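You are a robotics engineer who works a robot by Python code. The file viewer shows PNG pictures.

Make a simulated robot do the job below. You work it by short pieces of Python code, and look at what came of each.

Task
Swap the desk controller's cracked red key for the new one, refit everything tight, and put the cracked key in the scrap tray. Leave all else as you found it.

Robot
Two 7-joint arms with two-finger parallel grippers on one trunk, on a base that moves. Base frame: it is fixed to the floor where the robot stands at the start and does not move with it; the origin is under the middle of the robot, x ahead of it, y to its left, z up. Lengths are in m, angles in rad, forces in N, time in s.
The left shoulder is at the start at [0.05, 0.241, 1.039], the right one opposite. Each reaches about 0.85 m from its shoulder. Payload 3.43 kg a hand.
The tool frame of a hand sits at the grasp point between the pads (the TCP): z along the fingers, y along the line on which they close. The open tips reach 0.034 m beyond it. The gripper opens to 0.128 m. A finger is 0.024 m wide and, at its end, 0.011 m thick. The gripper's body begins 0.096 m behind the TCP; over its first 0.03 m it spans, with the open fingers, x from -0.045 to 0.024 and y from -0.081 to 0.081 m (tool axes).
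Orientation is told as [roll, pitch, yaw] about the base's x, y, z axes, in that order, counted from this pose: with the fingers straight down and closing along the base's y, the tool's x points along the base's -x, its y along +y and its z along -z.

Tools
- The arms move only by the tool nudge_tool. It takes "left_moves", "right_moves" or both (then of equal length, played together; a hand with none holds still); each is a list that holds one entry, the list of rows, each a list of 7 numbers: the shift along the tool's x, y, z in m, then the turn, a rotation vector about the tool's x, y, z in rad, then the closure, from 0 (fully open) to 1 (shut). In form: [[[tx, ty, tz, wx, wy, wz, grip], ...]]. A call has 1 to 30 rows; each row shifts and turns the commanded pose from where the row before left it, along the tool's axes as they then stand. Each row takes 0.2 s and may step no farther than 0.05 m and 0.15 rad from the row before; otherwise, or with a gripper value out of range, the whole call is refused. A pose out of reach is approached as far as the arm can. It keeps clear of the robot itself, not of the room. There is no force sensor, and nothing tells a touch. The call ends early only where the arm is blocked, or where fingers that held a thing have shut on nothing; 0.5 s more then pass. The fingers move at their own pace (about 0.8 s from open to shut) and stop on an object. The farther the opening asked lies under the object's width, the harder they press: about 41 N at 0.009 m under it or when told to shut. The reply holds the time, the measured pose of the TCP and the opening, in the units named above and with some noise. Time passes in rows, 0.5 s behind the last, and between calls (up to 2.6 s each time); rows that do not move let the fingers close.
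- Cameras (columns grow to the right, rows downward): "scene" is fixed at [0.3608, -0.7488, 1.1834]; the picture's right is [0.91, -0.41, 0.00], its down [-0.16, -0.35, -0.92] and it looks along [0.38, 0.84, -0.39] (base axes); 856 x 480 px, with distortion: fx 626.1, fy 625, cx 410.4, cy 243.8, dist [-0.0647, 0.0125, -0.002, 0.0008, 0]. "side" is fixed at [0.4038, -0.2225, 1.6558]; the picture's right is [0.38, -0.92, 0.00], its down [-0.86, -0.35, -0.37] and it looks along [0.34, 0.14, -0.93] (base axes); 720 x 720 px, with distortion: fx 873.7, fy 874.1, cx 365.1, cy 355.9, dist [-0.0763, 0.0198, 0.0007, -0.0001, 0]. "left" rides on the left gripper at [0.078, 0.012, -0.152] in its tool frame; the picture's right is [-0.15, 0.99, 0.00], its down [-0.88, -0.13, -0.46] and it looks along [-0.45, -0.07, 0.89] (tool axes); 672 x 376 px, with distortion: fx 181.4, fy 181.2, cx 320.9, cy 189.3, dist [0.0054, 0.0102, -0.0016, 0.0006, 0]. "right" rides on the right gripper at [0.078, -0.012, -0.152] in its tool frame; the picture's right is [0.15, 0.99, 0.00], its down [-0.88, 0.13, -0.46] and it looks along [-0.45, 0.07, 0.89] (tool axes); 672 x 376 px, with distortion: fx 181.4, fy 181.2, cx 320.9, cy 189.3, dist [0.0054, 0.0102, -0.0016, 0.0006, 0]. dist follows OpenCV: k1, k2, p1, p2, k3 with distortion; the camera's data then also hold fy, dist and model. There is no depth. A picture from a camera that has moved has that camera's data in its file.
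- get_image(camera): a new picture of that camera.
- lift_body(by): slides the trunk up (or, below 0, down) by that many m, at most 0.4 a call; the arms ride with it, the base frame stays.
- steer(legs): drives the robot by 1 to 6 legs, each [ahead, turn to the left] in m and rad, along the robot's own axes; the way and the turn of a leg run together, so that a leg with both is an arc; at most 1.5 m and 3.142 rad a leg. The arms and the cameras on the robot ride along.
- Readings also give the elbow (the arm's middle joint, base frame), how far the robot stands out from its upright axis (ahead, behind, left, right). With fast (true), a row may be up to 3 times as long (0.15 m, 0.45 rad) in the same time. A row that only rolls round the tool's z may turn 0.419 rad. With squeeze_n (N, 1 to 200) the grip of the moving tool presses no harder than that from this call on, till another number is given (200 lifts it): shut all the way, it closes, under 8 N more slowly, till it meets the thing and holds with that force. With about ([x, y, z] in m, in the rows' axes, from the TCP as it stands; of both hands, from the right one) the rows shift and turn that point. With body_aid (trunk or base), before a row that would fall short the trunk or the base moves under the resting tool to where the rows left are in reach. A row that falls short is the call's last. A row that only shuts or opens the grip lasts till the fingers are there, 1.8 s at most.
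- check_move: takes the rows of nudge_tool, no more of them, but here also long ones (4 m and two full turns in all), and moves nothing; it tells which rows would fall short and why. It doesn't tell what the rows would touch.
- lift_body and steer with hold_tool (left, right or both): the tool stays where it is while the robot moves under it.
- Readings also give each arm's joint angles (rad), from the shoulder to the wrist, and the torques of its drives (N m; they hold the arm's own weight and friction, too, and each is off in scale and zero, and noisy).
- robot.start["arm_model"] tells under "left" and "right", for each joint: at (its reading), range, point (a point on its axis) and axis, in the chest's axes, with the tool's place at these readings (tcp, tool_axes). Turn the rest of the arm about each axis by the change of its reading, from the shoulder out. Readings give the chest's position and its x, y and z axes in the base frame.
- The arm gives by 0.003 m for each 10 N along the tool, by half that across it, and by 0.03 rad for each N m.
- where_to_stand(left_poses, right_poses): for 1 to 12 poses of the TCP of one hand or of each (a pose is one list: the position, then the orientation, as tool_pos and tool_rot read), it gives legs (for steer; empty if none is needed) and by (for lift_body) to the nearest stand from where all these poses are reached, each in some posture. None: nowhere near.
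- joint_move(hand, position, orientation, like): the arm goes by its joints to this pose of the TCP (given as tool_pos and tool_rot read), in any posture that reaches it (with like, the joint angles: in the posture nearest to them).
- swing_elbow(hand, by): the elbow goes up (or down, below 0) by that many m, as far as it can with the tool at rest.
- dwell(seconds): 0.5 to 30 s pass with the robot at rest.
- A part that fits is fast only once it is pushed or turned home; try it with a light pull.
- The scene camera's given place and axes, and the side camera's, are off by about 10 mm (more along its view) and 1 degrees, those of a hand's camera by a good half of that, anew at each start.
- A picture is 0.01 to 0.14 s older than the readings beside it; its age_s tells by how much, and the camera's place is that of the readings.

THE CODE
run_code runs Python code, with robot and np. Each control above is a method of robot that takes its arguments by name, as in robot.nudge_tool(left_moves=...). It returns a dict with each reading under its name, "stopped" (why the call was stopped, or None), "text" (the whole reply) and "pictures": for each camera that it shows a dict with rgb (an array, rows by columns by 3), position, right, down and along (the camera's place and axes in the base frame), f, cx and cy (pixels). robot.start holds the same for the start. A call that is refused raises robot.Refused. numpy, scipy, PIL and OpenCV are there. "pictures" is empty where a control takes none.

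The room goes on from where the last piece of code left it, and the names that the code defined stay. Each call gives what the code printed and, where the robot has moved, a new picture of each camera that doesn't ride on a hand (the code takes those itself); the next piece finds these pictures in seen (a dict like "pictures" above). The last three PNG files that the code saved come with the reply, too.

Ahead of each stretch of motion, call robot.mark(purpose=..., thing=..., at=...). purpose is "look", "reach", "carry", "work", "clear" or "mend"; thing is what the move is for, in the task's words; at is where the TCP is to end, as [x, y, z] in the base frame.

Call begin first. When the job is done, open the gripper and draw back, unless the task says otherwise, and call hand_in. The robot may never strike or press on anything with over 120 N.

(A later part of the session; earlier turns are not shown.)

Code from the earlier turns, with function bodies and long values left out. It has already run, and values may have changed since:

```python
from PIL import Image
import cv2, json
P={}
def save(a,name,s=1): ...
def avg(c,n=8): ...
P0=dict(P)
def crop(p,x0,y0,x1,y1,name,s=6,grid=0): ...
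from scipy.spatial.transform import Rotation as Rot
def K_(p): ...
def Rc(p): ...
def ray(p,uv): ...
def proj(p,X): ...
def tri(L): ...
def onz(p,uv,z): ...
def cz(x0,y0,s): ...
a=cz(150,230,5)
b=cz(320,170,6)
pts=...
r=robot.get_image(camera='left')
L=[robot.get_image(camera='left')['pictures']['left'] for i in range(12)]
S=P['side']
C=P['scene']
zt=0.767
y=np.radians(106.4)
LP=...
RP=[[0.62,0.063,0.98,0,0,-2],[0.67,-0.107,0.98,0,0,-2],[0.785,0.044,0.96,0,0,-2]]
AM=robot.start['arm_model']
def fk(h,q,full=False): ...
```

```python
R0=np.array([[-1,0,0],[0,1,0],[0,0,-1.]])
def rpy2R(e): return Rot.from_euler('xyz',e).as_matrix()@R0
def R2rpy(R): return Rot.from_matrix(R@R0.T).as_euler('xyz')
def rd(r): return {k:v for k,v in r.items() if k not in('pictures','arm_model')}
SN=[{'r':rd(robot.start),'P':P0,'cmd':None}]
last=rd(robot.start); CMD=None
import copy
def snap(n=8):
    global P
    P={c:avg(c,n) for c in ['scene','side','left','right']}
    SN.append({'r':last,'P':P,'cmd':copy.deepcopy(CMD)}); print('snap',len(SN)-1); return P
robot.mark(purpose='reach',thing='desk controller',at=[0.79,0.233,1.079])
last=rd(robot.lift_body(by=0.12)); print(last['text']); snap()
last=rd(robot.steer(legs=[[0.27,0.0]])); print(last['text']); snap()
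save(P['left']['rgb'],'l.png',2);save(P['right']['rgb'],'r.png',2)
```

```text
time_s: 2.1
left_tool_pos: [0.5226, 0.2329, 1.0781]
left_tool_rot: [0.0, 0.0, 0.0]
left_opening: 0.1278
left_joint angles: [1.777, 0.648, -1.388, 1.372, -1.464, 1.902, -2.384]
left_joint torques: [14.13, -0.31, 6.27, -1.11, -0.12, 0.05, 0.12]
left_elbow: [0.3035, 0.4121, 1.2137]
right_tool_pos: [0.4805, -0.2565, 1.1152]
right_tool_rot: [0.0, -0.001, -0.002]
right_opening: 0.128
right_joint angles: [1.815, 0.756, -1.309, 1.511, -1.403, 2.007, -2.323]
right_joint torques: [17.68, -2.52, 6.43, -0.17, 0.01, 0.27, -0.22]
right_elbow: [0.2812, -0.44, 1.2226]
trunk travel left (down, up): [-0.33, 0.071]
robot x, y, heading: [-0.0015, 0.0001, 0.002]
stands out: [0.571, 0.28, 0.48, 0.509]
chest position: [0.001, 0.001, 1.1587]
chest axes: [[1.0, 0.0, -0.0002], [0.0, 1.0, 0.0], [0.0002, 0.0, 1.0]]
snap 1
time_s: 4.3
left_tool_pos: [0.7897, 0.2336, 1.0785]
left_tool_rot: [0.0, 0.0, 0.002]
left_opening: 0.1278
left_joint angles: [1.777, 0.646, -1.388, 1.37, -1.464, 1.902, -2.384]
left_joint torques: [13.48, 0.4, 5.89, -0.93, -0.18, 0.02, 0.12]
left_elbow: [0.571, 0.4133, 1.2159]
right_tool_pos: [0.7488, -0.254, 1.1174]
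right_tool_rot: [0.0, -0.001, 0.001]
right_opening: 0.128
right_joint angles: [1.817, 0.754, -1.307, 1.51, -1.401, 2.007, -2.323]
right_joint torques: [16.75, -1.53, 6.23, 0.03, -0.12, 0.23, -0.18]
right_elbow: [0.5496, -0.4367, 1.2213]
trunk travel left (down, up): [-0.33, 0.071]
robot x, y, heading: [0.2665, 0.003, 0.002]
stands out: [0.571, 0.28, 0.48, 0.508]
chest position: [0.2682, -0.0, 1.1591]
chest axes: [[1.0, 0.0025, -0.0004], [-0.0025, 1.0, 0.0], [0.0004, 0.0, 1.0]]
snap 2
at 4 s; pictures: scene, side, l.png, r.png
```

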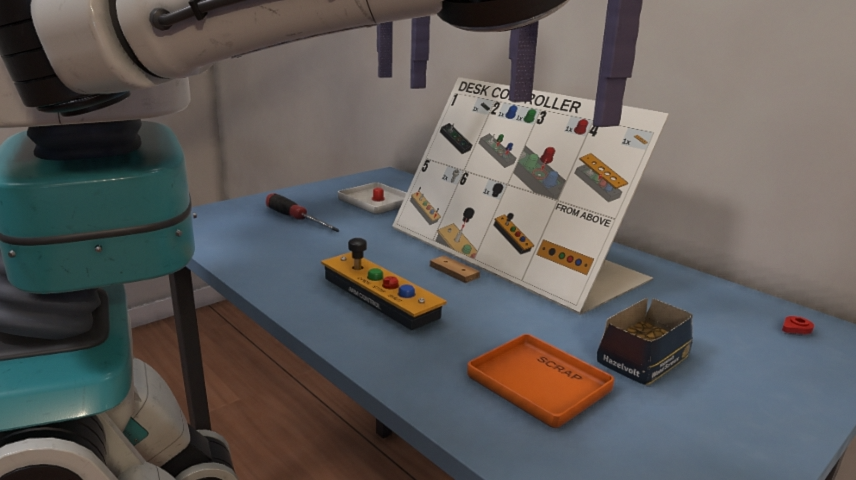

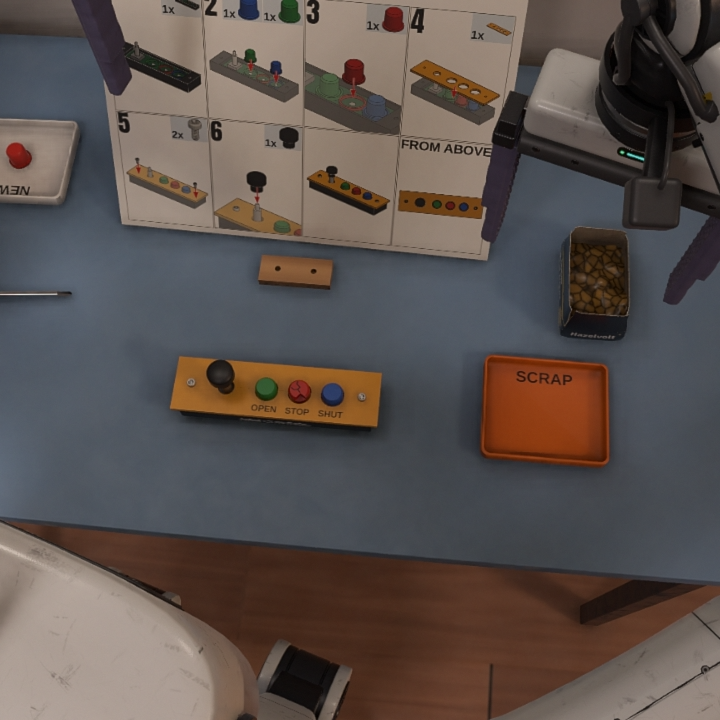

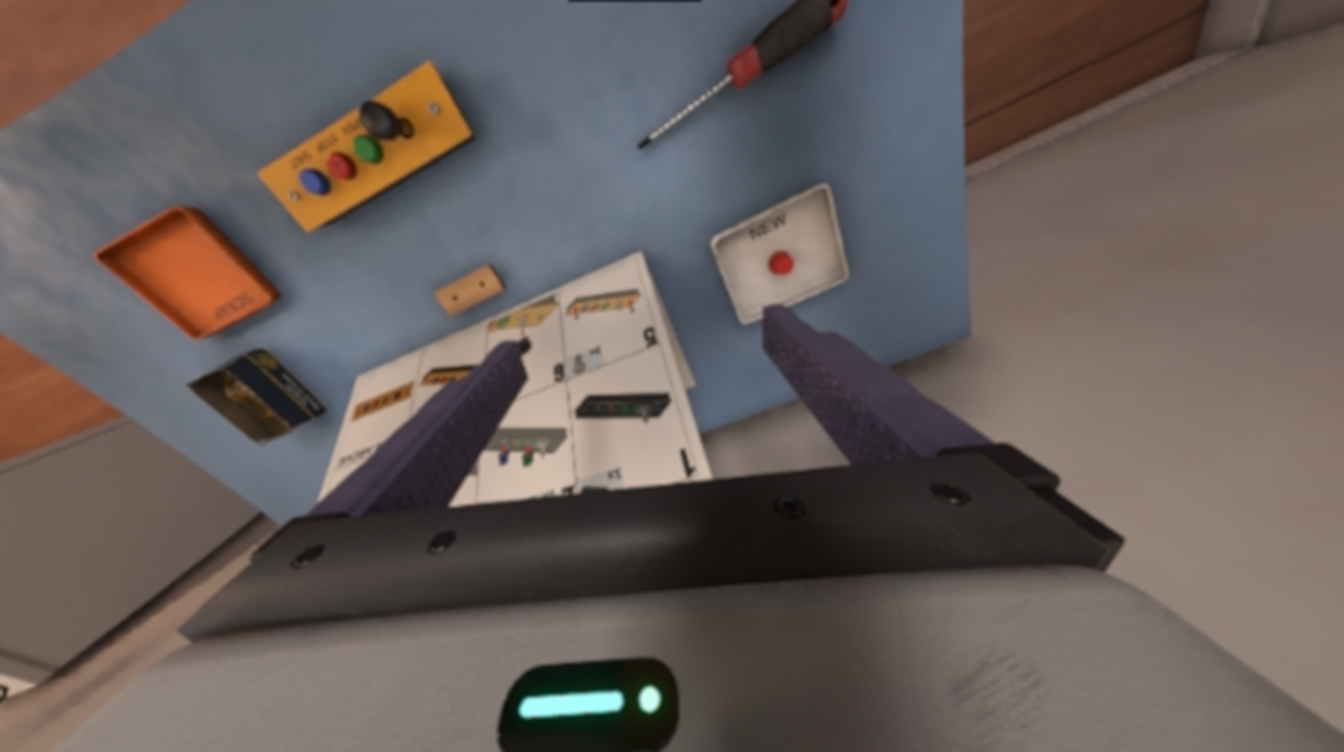

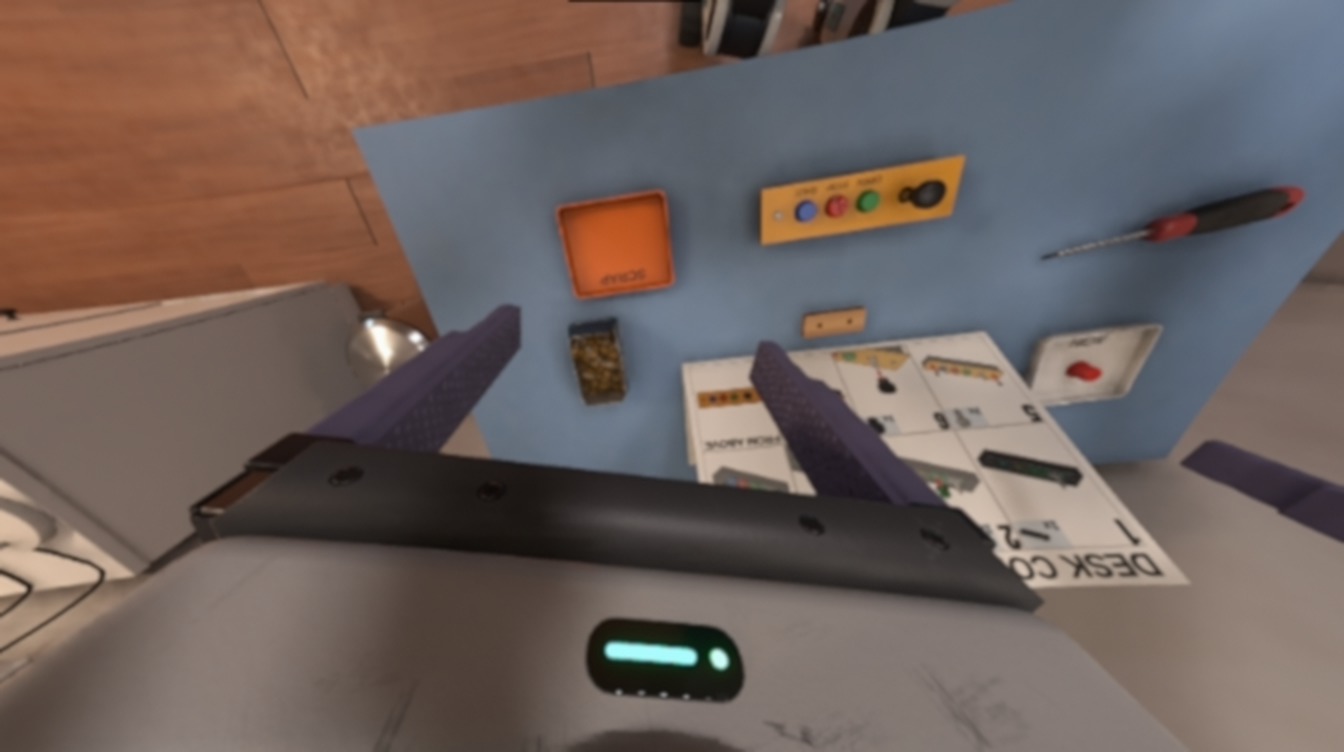

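```python
from scipy.spatial.transform import Slerp
from scipy.ndimage import gaussian_filter1d
CMD={'left':[np.array([0.7893,0.2340,1.0788]),rpy2R([0,0,0.002]),0.0],'right':[np.array([0.749,-0.2540,1.1168]),rpy2R([0,-0.001,0.0015]),0.0]}
LOG=[]
def G(w): return float(np.clip(1-w/0.128,0,1))
def D(yaw_deg): return rpy2R([0,0,np.radians(yaw_deg)])
def rows_from(h,poses):
    p,R,g=CMD[h];rows=[]
    for p2,R2,g2 in poses:
        rows.append([float(x) for x in np.r_[R.T@(p2-p),Rot.from_matrix(R.T@R2).as_rotvec(),g2]]);p,R=p2,R2
    return rows
def dense(h,wps,v,w,blend):
    p,R,g=CMD[h];T=[0];Ps=[p];Rs=[R];Gs=[g]
    for wp in wps:
        p2=p if wp[0] is None else np.array(wp[0],float);R2=R if len(wp)<2 or wp[1] is None else wp[1];g2=g if len(wp)<3 or wp[2] is None else wp[2]
        vv=wp[3] if len(wp)>3 else v
        T.append(T[-1]+max(np.linalg.norm(p2-p)/vv,Rot.from_matrix(R.T@R2).magnitude()/w,1e-3));p,R,g=p2,R2,g2;Ps.append(p);Rs.append(R);Gs.append(g)
    T=np.array(T);Ps=np.array(Ps);t=np.linspace(0,T[-1],801)
    X=np.stack([np.interp(t,T,Ps[:,i]) for i in range(3)],1);Q=Slerp(T,Rot.from_matrix(Rs))(t).as_quat()
    for i in range(1,len(Q)):
        if Q[i]@Q[i-1]<0:Q[i]*=-1
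    if len(wps)>1 and blend>0:
        A=np.c_[X,Q];E=np.r_[2*A[0]-A[:0:-1],A,2*A[-1]-A[-2::-1]]
        A=gaussian_filter1d(E,min(blend/T[-1]*800,120),axis=0)[800:1601];X,Q=A[:,:3],A[:,3:]
    return T[-1],X,Q,np.interp(t,T,Gs),(p,R,g)
def plan(left=None,right=None,v=0.035,w=0.125,blend=0.6,n=None):
    W={h:dense(h,x,v,w,blend) for h,x in(('left',left),('right',right)) if x}
    T=max(x[0] for x in W.values())
    N=n or int(np.ceil(T+(1 if T>2.5 else 0)))
    st=np.ones(N)
    if N>3: st[0]=st[-1]=0.5
    s=np.cumsum(st)/st.sum();out={}
    for h,(t,X,Q,g,end) in W.items():
        out[h]=[(X[i],Rot.from_quat(Q[i]).as_matrix(),float(g[i])) for i in np.round(s*800).astype(int)];out[h][-1]=end
    return out
def err(h):
    return np.array(last[h+'_tool_pos'])-CMD[h][0],Rot.from_matrix(rpy2R(last[h+'_tool_rot'])@CMD[h][1].T).as_rotvec()
def show(hs):
    for h in hs:
        e,w=err(h);print(h,'t',last['time_s'],'pos',last[h+'_tool_pos'],'err mm',(e*1e3).round(1),'mrad',(w*1e3).round(0),'open',last[h+'_opening'],'chest z',last['chest position'][2],'\n   q',last[h+'_joint angles'],'tau',last[h+'_joint torques'])
def run(pl,quiet=False,**kw):
    global last
    N=len(next(iter(pl.values())))
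    for i in range(0,N,30):
        r=robot.nudge_tool(**{h+'_moves':[rows_from(h,x[i:i+30])] for h,x in pl.items()},**kw);last=rd(r)
        for h,x in pl.items(): CMD[h]=list(x[i:i+30][-1])
        LOG.append((copy.deepcopy(CMD),last))
        extra=[k for k in last if k not in SN[0]['r']]
        if r['stopped'] or extra: print('!!',r['stopped'],{k:last[k] for k in extra})
        if r['stopped']: show(pl); raise RuntimeError('stopped')
    if not quiet: show(pl)
def chk(pl):
    o={}
    for h,x in pl.items():
        k=int(np.ceil(len(x)/30));o[h+'_moves']=[rows_from(h,x[::-1][::k][::-1])]
    return robot.check_move(**o)['text']
def go(left=None,right=None,v=0.035,w=0.125,blend=0.6,n=None,**kw):
    pl=plan(left,right,v,w,blend,n);t=chk(pl)
    if 'every row is in reach' not in t: raise RuntimeError(t)
    run(pl,**kw)
def grip(h,g,**kw): run({h:[(CMD[h][0],CMD[h][1],g)]},**kw)
def mark(p,t,at): robot.mark(purpose=p,thing=t,at=[float(x) for x in at])
mark('reach','knob of the desk controller',[0.631,0.028,0.865])
go(left=[([0.64,0.04,0.97],D(100),G(0.06)),([0.631,0.028,0.925],D(106.4),G(0.055))])
snap();save(P['left']['rgb'],'l.png',2);save(P['right']['rgb'],'r.png',2)
```

```text
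!! None {"left joints allow a turn about the tool's z of": [3.142, -3.316]}
left t 8.1 pos [0.633, 0.0288, 0.9242] err mm [ 2.   0.8 -0.8] mrad [-2.  3. -0.] open 0.0567 chest z 1.1592 
   q [1.703, 0.339, -1.702, 1.925, -1.478, 1.447, 0.286] tau [11.24, 1.52, 6.19, -0.92, -0.3, -0.14, 0.16]
snap 3
at 8 s; pictures: scene, side, l.png, r.png
```

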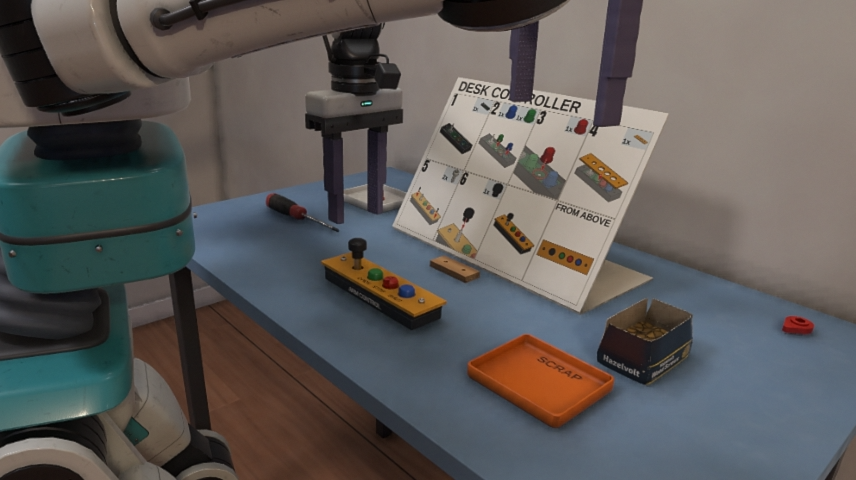

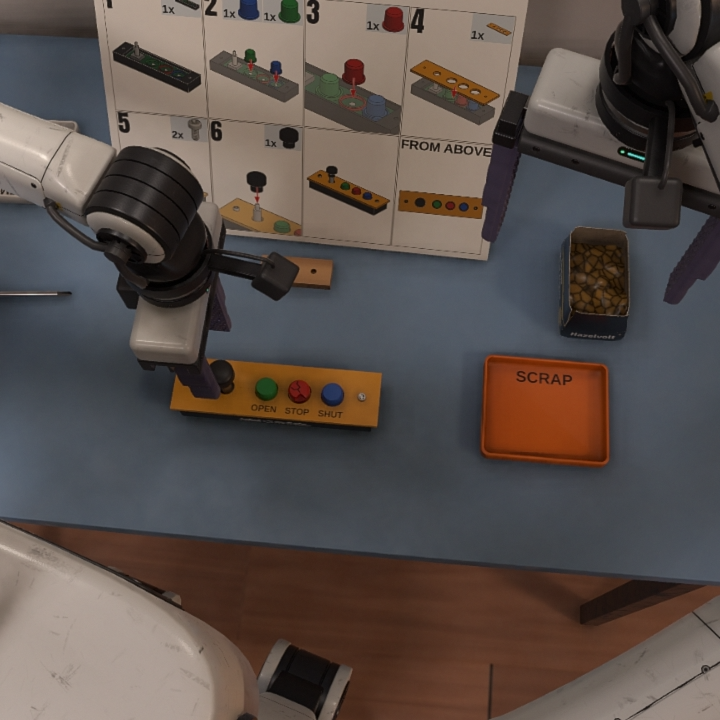

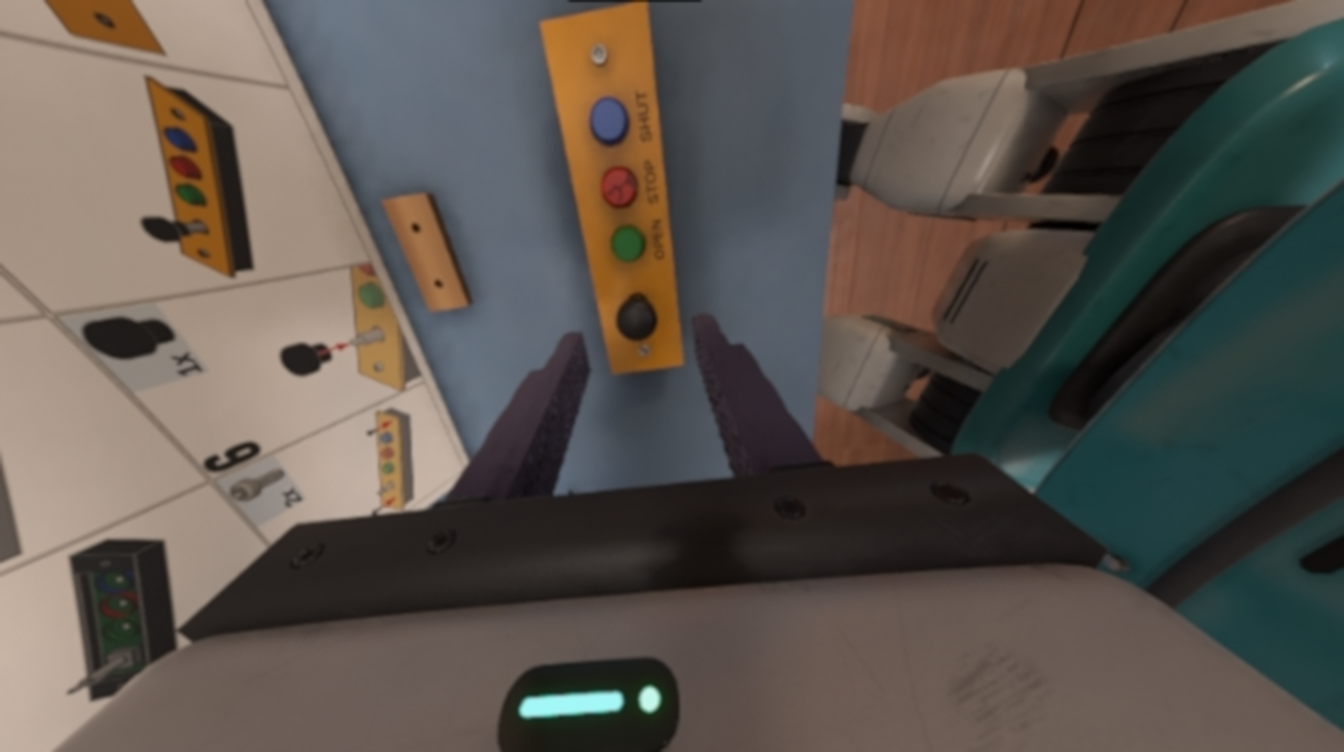

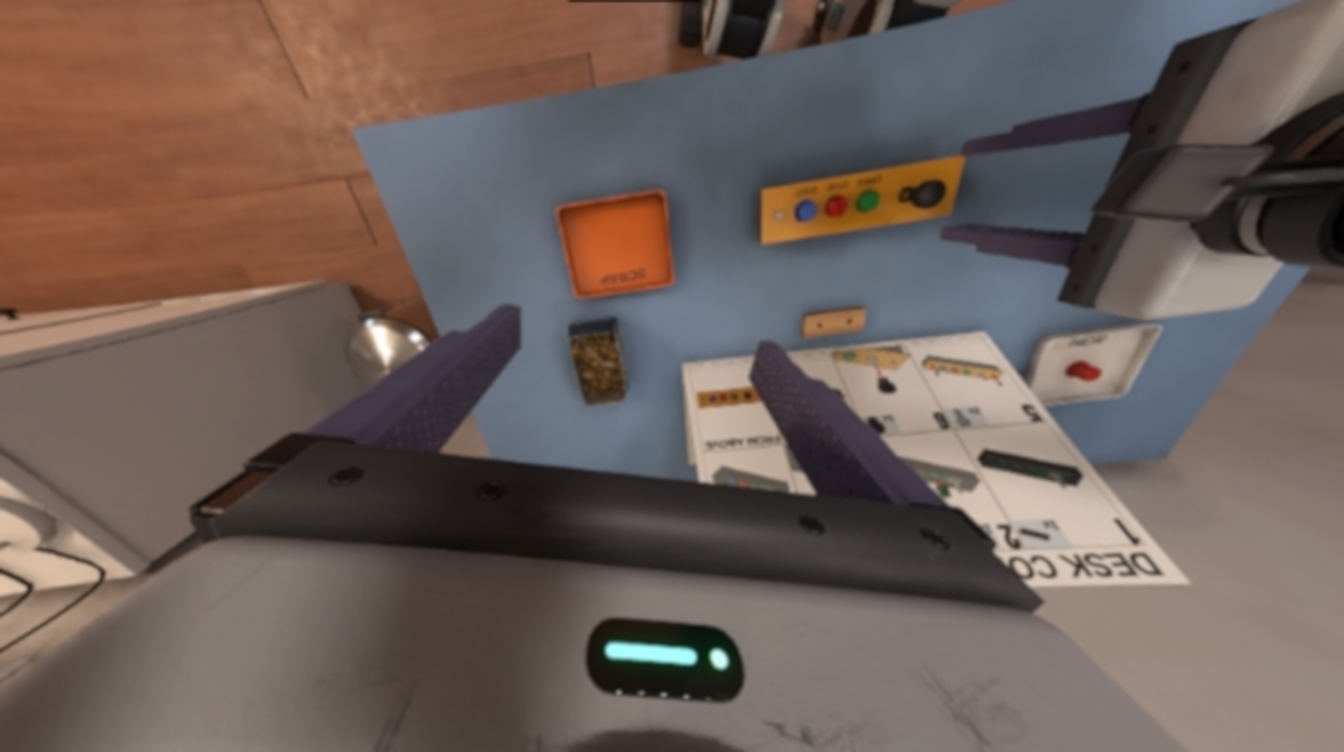

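```python
crop(P['scene'],310,150,410,290,'a.png',8,10)
crop(P['side'],160,270,260,420,'b.png',7,10)
crop(P['left'],240,130,400,250,'c.png',8,10)
def tp(r,h): return np.array(r[h+'_tool_pos']),rpy2R(r[h+'_tool_rot'])
HE={}
for h in ['left','right']:
    A=[];B=[]
    for s in SN:
        p,R=tp(s['r'],h);c=s['P'][h]
        A.append(R.T@(c['position']-p));B.append(R.T@Rc(c))
        f=fk(h,s['r'][h+'_joint angles']);Rch=np.array(s['r']['chest axes']).T
        print(h,A[-1],Rot.from_matrix(B[-1]).as_rotvec(),p,p-Rch@f[0],s['r']['chest position'])
    HE[h]=(np.mean(A,0),Rot.from_matrix(B).mean().as_matrix())
```

```text
left [ 0.0759  0.01   -0.1527] [-0.3505 -0.4061  1.6822] [0.5202 0.2326 0.9589] [-0.002   0.0005  1.0379] [-0.0009, 0.0001, 1.0378]
left [ 0.0783  0.0114 -0.1519] [-0.3511 -0.4036  1.6813] [0.5226 0.2329 1.0781] [0.0004 0.0003 1.1578] [0.001, 0.001, 1.1587]
left [ 0.0779  0.011  -0.1527] [-0.3509 -0.4054  1.6813] [0.7897 0.2336 1.0785] [0.2678 0.0003 1.1583] [0.2682, -0.0, 1.1591]
left [ 0.0789  0.0116 -0.1516] [-0.3507 -0.4075  1.6833] [0.633  0.0288 0.9242] [0.2682 0.0002 1.1588] [0.2684, -0.0, 1.1592]
right [ 0.0787 -0.0113 -0.1518] [-0.3905 -0.3359  1.3957] [ 0.4819 -0.2556  0.9974] [0.0019 0.0004 1.0397] [-0.0009, 0.0001, 1.0378]
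right [ 0.0783 -0.0112 -0.1526] [-0.3886 -0.3367  1.3945] [ 0.4805 -0.2565  1.1152] [ 0.0005 -0.0002  1.1591] [0.001, 0.001, 1.1587]
right [ 0.0781 -0.0113 -0.151 ] [-0.3912 -0.3353  1.3951] [ 0.7488 -0.254   1.1174] [ 0.2682 -0.0001  1.16  ] [0.2682, -0.0, 1.1591]
right [ 0.0782 -0.0112 -0.151 ] [-0.3913 -0.3355  1.395 ] [ 0.749  -0.2541  1.1176] [0.2687 0.0001 1.16  ] [0.2684, -0.0, 1.1592]
at 8 s; pictures: a.png, b.png, c.png
```

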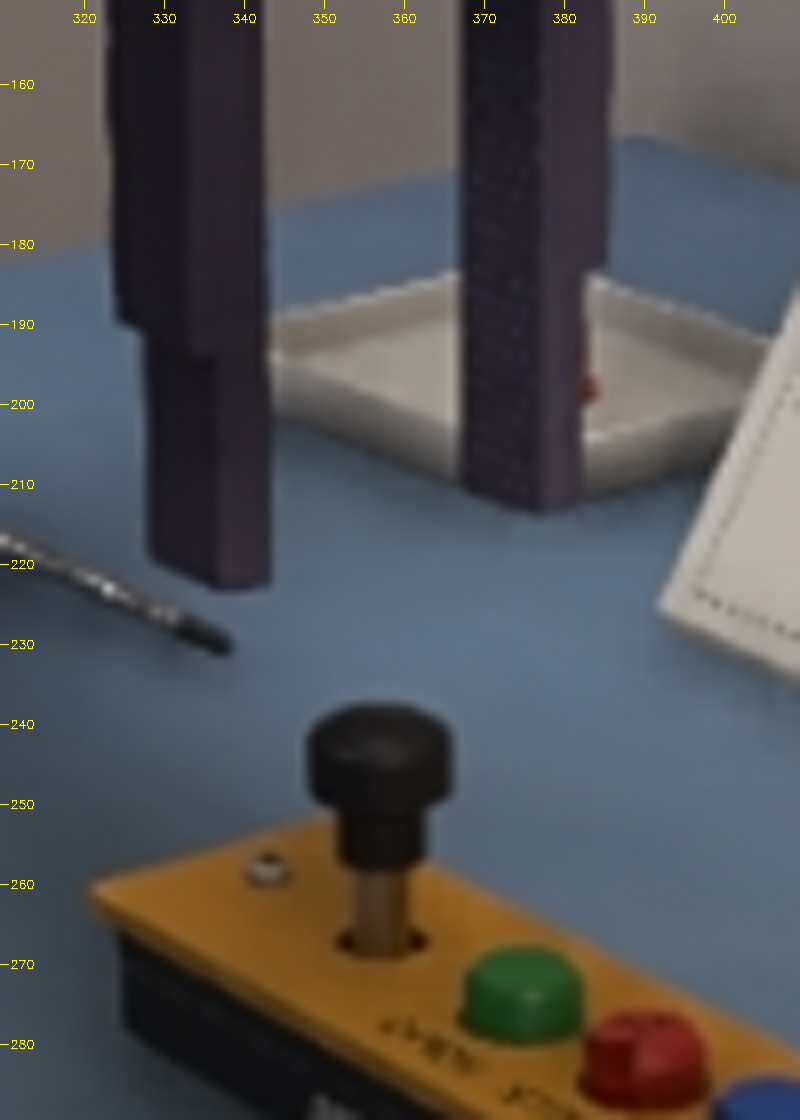

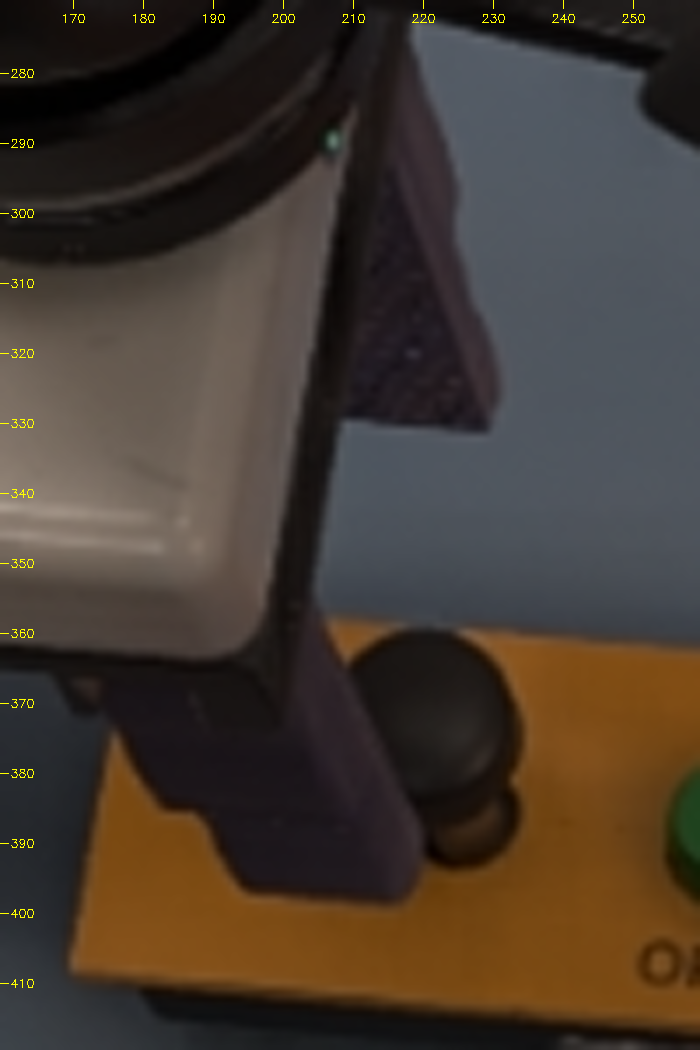

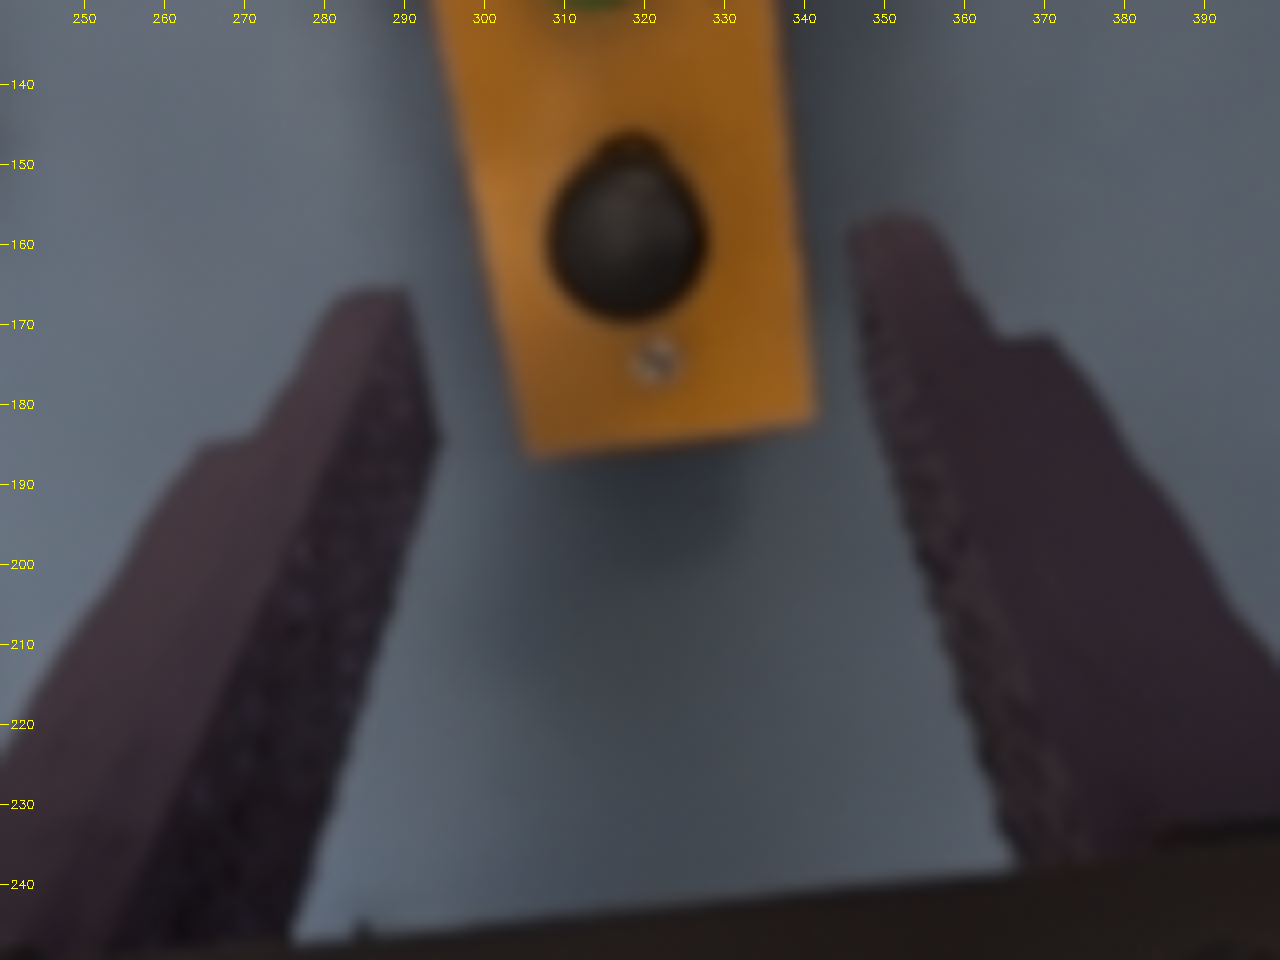

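```python
from scipy.ndimage import map_coordinates, gaussian_filter
from scipy.spatial import ConvexHull
HE['left']=(np.array([0.078,0.0115,-0.152]),HE['left'][1]);HE['right']=(np.array([0.078,-0.0115,-0.152]),HE['right'][1])
def rv(w): return cv2.Rodrigues(np.asarray(w,float))[0]
V={};PR={}
def var(n,x,s): V[n]=np.array(x,float);PR[n]=(np.array(x,float),np.ones(len(x))*s)
for c in['scene','side']: var(c,np.zeros(6),[.012]*3+[.017]*3)
for c in['left','right']: var(c,np.zeros(6),[.005]*3+[.01]*3)
def reading(i,h):
    s=SN[i];r=s['r']
    if ('T',h) in s: return s[('T',h)]
    p,R=tp(r,h);c=s['P'][h];R2=Rc(c)@HE[h][1].T;p2=c['position']-R2@HE[h][0]
    f=fk(h,r[h+'_joint angles']);u,_,v=np.linalg.svd(np.array(r['chest axes']).T);Rch=u@v
    p3=np.array(r['chest position'])+Rch@f[0];R3=Rch@f[1]
    s[('T',h)]=((p+p2+p3)/3,Rot.from_matrix([R,R2,R3]).mean().as_matrix());return s[('T',h)]
def tool(v,i,h):
    n=f'T{h}{i}'
    if n not in V: var(n,np.zeros(6),[.0007]*3+[.001]*3)
    p,R=reading(i,h);d=v[n];return p+d[:3],rv(d[3:])@R
RC0={c:Rc(P0[c]) for c in['scene','side']}
def campose(v,i,c):
    d=v[c]
    if c in RC0: return P0[c]['position']+d[:3],RC0[c]@rv(d[3:])
    p,R=tool(v,i,c);return p+R@(HE[c][0]+d[:3]),R@HE[c][1]@rv(d[3:])
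def pj(v,i,c,X):
    o,R=campose(v,i,c);p=P0[c];q=(np.atleast_2d(X)-o)@R
    x=q[:,0]/q[:,2];y=q[:,1]/q[:,2];k1,k2,p1,p2,k3=p['dist'];r=x*x+y*y;k=1+k1*r+k2*r*r
    return np.stack([p['f']*(x*k+2*p1*x*y+p2*(r+2*x*x))+p['cx'],p['fy']*(y*k+p1*(r+2*y*y)+2*p2*x*y)+p['cy']],1)
def cam(i,c):
    i=i%len(SN);o,R=campose(V,i,c);p=dict(SN[i]['P'][c]);p.update(position=o,right=R[:,0],down=R[:,1],along=R[:,2]);return p
class Tr:
    def __init__(s): s.k=[]
    def __getitem__(s,k):
        if k not in s.k: s.k.append(k)
        return V[k]
OBS={}
def solve(keys=None,free=None,it=6,verbose=True):
    global COV
    O={k:OBS[k] for k in (keys or OBS)};dep={}
    for k,f in O.items():
        t=Tr();f(t);dep[k]=[n for n in t.k if free is None or n in free]
    names=sorted({n for d in dep.values() for n in d});off={};N=0
    for n in names: off[n]=N;N+=len(V[n])
    for _ in range(it):
        H=np.zeros((N,N));g=np.zeros(N)
        for n in names:
            ix=off[n]+np.arange(len(V[n]));H[ix,ix]+=1/PR[n][1]**2;g[ix]+=(V[n]-PR[n][0])/PR[n][1]**2
        for k,f in O.items():
            if not dep[k]: continue
            r,sg=f(V);J=[];ix=[]
            for n in dep[k]:
                for j in range(len(V[n])):
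                    V[n][j]+=1e-6;J.append((f(V)[0]-r)/1e-6);V[n][j]-=1e-6;ix.append(off[n]+j)
            J=np.array(J).T;c=max(0.5,4*0.5**_);w=1/(1+(r/c)**2)/sg**2
            H[np.ix_(ix,ix)]+=J.T@(J*w[:,None]);g[ix]+=J.T@(w*r)
        dx=-np.linalg.solve(H,g)
        for n in names: V[n]=V[n]+dx[off[n]:off[n]+len(V[n])]
    sd=np.sqrt(np.diag(np.linalg.inv(H)));COV={n:sd[off[n]:off[n]+len(V[n])] for n in names}
    if verbose:
        r=np.concatenate([f(V)[0] for f in O.values()]);print('n',len(r),'med',np.median(abs(r)).round(3),'rms',np.sqrt(np.mean(r**2)).round(3))
def addpt(name,L,sg=0.5,init=None):
    if name not in V: var(name,init if init is not None else tri([(cam(i,c),uv) for i,c,uv in L])[0],1.)
    for i,c,uv in L: OBS[(name,i,c)]=(lambda v,i=i,c=c,uv=np.array(uv):(pj(v,i,c,v[name])[0]-uv,sg))
d2=cz(0,0,2);e8=cz(310,150,8)
man={'scrL':[(2,'left',d2(434,108)),(3,'left',d2(643,350))],'scrR':[(2,'left',d2(294,195)),(2,'right',d2(779,215)),(3,'left',d2(599,53))],
'plFR':[(2,'left',d2(258,175)),(2,'right',d2(761,190)),(0,'left',(156.5,231.5)),(0,'right',(361.5,221.5))],'plBR':[(2,'left',d2(307,232)),(2,'right',d2(762,245)),(3,'left',d2(541,23))],
'plBL':[(2,'left',d2(474,134)),(2,'right',d2(952,213)),(3,'left',d2(611,375))],
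'h1':[(2,'left',d2(483,283)),(2,'right',d2(850,320)),(3,'left',d2(438,284))],'h2':[(2,'left',d2(455,298)),(2,'right',d2(820,325)),(3,'left',d2(416,228))]}
for k,L in man.items(): addpt(k,L+[(0,'side',pts[k][0]),(0,'scene',pts[k][1])])
addpt('plFL',[(0,'side',a(100,891)),(3,'scene',e8(88,888)),(2,'left',d2(429,61)),(2,'right',d2(965,155)),(3,'left',d2(684,365)),(0,'right',(457.5,211.5))])
addpt('boardL',[(0,'side',(121.5,223.5)),(0,'scene',e8(657,607)),(2,'left',d2(641,252)),(2,'right',d2(985,332))],.7)
addpt('boardR',[(0,'side',(487.5,259.5)),(0,'scene',(580,312)),(2,'left',d2(357,376)),(2,'right',d2(683,364))],.7)
addpt('tip',[(0,'side',(71.5,292.7)),(0,'scene',e8(233,649)),(2,'left',d2(638,148)),(2,'right',d2(1041,258)),(0,'left',(336,213.7))],.8)
addpt('boardTL',[(0,'scene',(458,76.7)),(2,'right',d2(1189,583))],.8)
addpt('tabBL',[(0,'scene',(388.5,166.3)),(2,'right',d2(1167,457)),(2,'left',d2(971,336))],1)
solve()
for k in V:
    if k[0]!='T': print(k,V[k],COV[k]*1e3)
# bodies for edge fitting
var('fing',[0.012,0.0,0.034,0.0105],[.0005,.0005,.0005,.001])
BODY={}
def finger(h,sgn,long=False):
    def f(v,i):
        hw,dy,zt,th=v['fing'];y=SN[i]['r'][h+'_opening']/2+dy;c=0.0015;z0=-0.05 if long else 0.0
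        X=[[sx*hw,y,z] for sx in(1,-1) for z in(z0,zt)]+[[sx*hw,y+th-c,z] for sx in(1,-1) for z in(z0,zt-c*.3)]+[[sx*(hw-c),y+th,z] for sx in(1,-1) for z in(z0,zt-c*.6)]
        X=np.array(X)*[1,sgn,1];p,R=tool(v,i,h);return p+X@R.T
    return f
for h in['left','right']:
    for s_,nm in((1,'+'),(-1,'-')):
        BODY[h+nm]=(finger(h,s_),lambda a,b:a%2 or b%2)
        BODY[h+nm+'L']=(finger(h,s_,True),lambda a,b:a<4 and b<4 and a%2!=b%2)
def sil(i,c,b):
    f,ok=BODY[b];X=f(V,i);U=pj(V,i,c,X);o,R=campose(V,i,c);q=(X-o)@R
    if q[:,2].min()<0.01 or np.abs(q[:,:2]/q[:,2:]).max()>(1.1 if c in RC0 else 4): return X,U,[]
    H=ConvexHull(q[:,:2]/q[:,2:]).vertices
    return X,U,[(a,b_) for a,b_ in zip(H,np.roll(H,-1)) if ok is None or ok(a,b_)]
def over(i,c,box,name,s,bodies=(),points=(),gain=1,ret=False):
    i=i%len(SN);x0,y0,x1,y1=[int(x) for x in box];A=SN[i]['P'][c]['rgb']
    A=cv2.copyMakeBorder(A,300,300,300,300,cv2.BORDER_CONSTANT)[y0+300:y1+300,x0+300:x1+300]
    im=cv2.resize(A,None,fx=s,fy=s,interpolation=cv2.INTER_CUBIC)
    if gain!=1: im=(255*(im/255.)**(1/gain)).astype(np.uint8)
    T=lambda u:tuple(int(round(x)) for x in ((np.array(u)-[x0,y0]+.5)*s-.5))
    for b in bodies:
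        X,U,E=sil(i,c,b)
        for a_,b_ in E: cv2.line(im,T(U[a_]),T(U[b_]),(0,255,0),1,cv2.LINE_AA)
        for e in EP.get((b,i,c),[]): cv2.circle(im,T(e),1,(255,0,255),-1)
    for X in points: cv2.drawMarker(im,T(pj(V,i,c,X)[0]),(0,255,255),cv2.MARKER_CROSS,11,1)
    g=10 if s>=5 else 20 if s>=3 else 50
    for x in range((x0//g+1)*g,x1,g): X=T((x,0))[0];cv2.line(im,(X,0),(X,6),(255,255,0),1);cv2.putText(im,str(x),(X-12,18),0,.35,(255,255,0),1)
    for y in range((y0//g+1)*g,y1,g): Y=T((0,y))[1];cv2.line(im,(0,Y),(6,Y),(255,255,0),1);cv2.putText(im,str(y),(8,Y+4),0,.35,(255,255,0),1)
    if ret: return im
    Image.fromarray(im).save(name)
EP={}
def quad(i,X,name,half=40,bodies=(),points=(),cams=('scene','side','left','right'),gain=1.2):
    i=i%len(SN);s=max(1,int(round(640/(2*half))));ims=[]
    for c in cams:
        u=np.round(pj(V,i,c,X)[0]);u=np.clip(u,-100,np.array(P0[c]['rgb'].shape[1::-1])+100);ims.append(over(i,c,[u[0]-half,u[1]-half,u[0]+half,u[1]+half],None,s,bodies,points,gain,True))
    Image.fromarray(np.vstack([np.hstack(ims[:2]),np.hstack(ims[2:])]) if len(ims)==4 else np.hstack(ims)).save(name)
FL=['left+','left-','left+L','left-L'];FR=['right+','right-','right+L','right-L']
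quad(3,[0.632,0.028,0.9],'a.png',53,FL)
quad(2,[0.749,-0.254,1.1],'b.png',110,FR)
```

```text
n 118 med 0.132 rms 0.279
scene [-0.0075 -0.0167  0.0067  0.0111  0.0056 -0.0203] [4.4807 4.4751 5.4595 5.3853 4.4481 5.0027]
side [ 0.0028 -0.0047 -0.0035  0.0049 -0.0061  0.0083] [5.5503 5.7015 5.1066 6.2846 6.3922 3.9639]
left [-0.0062  0.0011  0.0034  0.0016  0.0006 -0.0097] [2.2024 1.8102 3.5412 5.1033 4.4018 3.6352]
right [-0.0039  0.0004 -0.0028 -0.0019 -0.0002 -0.0021] [2.8995 2.5308 3.5166 4.9406 5.0078 3.8044]
scrL [0.6245 0.0627 0.8124] [0.9563 1.0584 3.7827]
scrR [ 0.6752 -0.1063  0.8125] [1.1872 1.1611 3.7323]
plFR [ 0.6532 -0.1324  0.8074] [1.2494 1.2427 3.7329]
plBR [ 0.7083 -0.115   0.8082] [1.2109 1.1286 3.7532]
plBL [0.6467 0.0899 0.8081] [0.9147 1.137  3.8456]
h1 [0.7882 0.0414 0.7886] [0.9986 1.0201 3.9567]
h2 [0.7997 0.0028 0.7887] [1.0397 1.0402 3.9345]
plFL [0.5917 0.0713 0.8095] [0.9874 1.1044 3.7526]
boardL [0.777  0.2346 0.7835] [1.2718 1.5313 4.4098]
boardR [ 0.888  -0.1723  0.7832] [1.8209 1.5747 4.1832]
tip [0.6772 0.2451 0.7832] [1.1693 1.3326 4.2343]
boardTL [0.9258 0.2799 1.0426] [4.8943 8.5529 5.0803]
tabBL [0.9412 0.6437 0.7766] [4.1116 7.0111 7.3918]
at 8 s; pictures: a.png, b.png
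```

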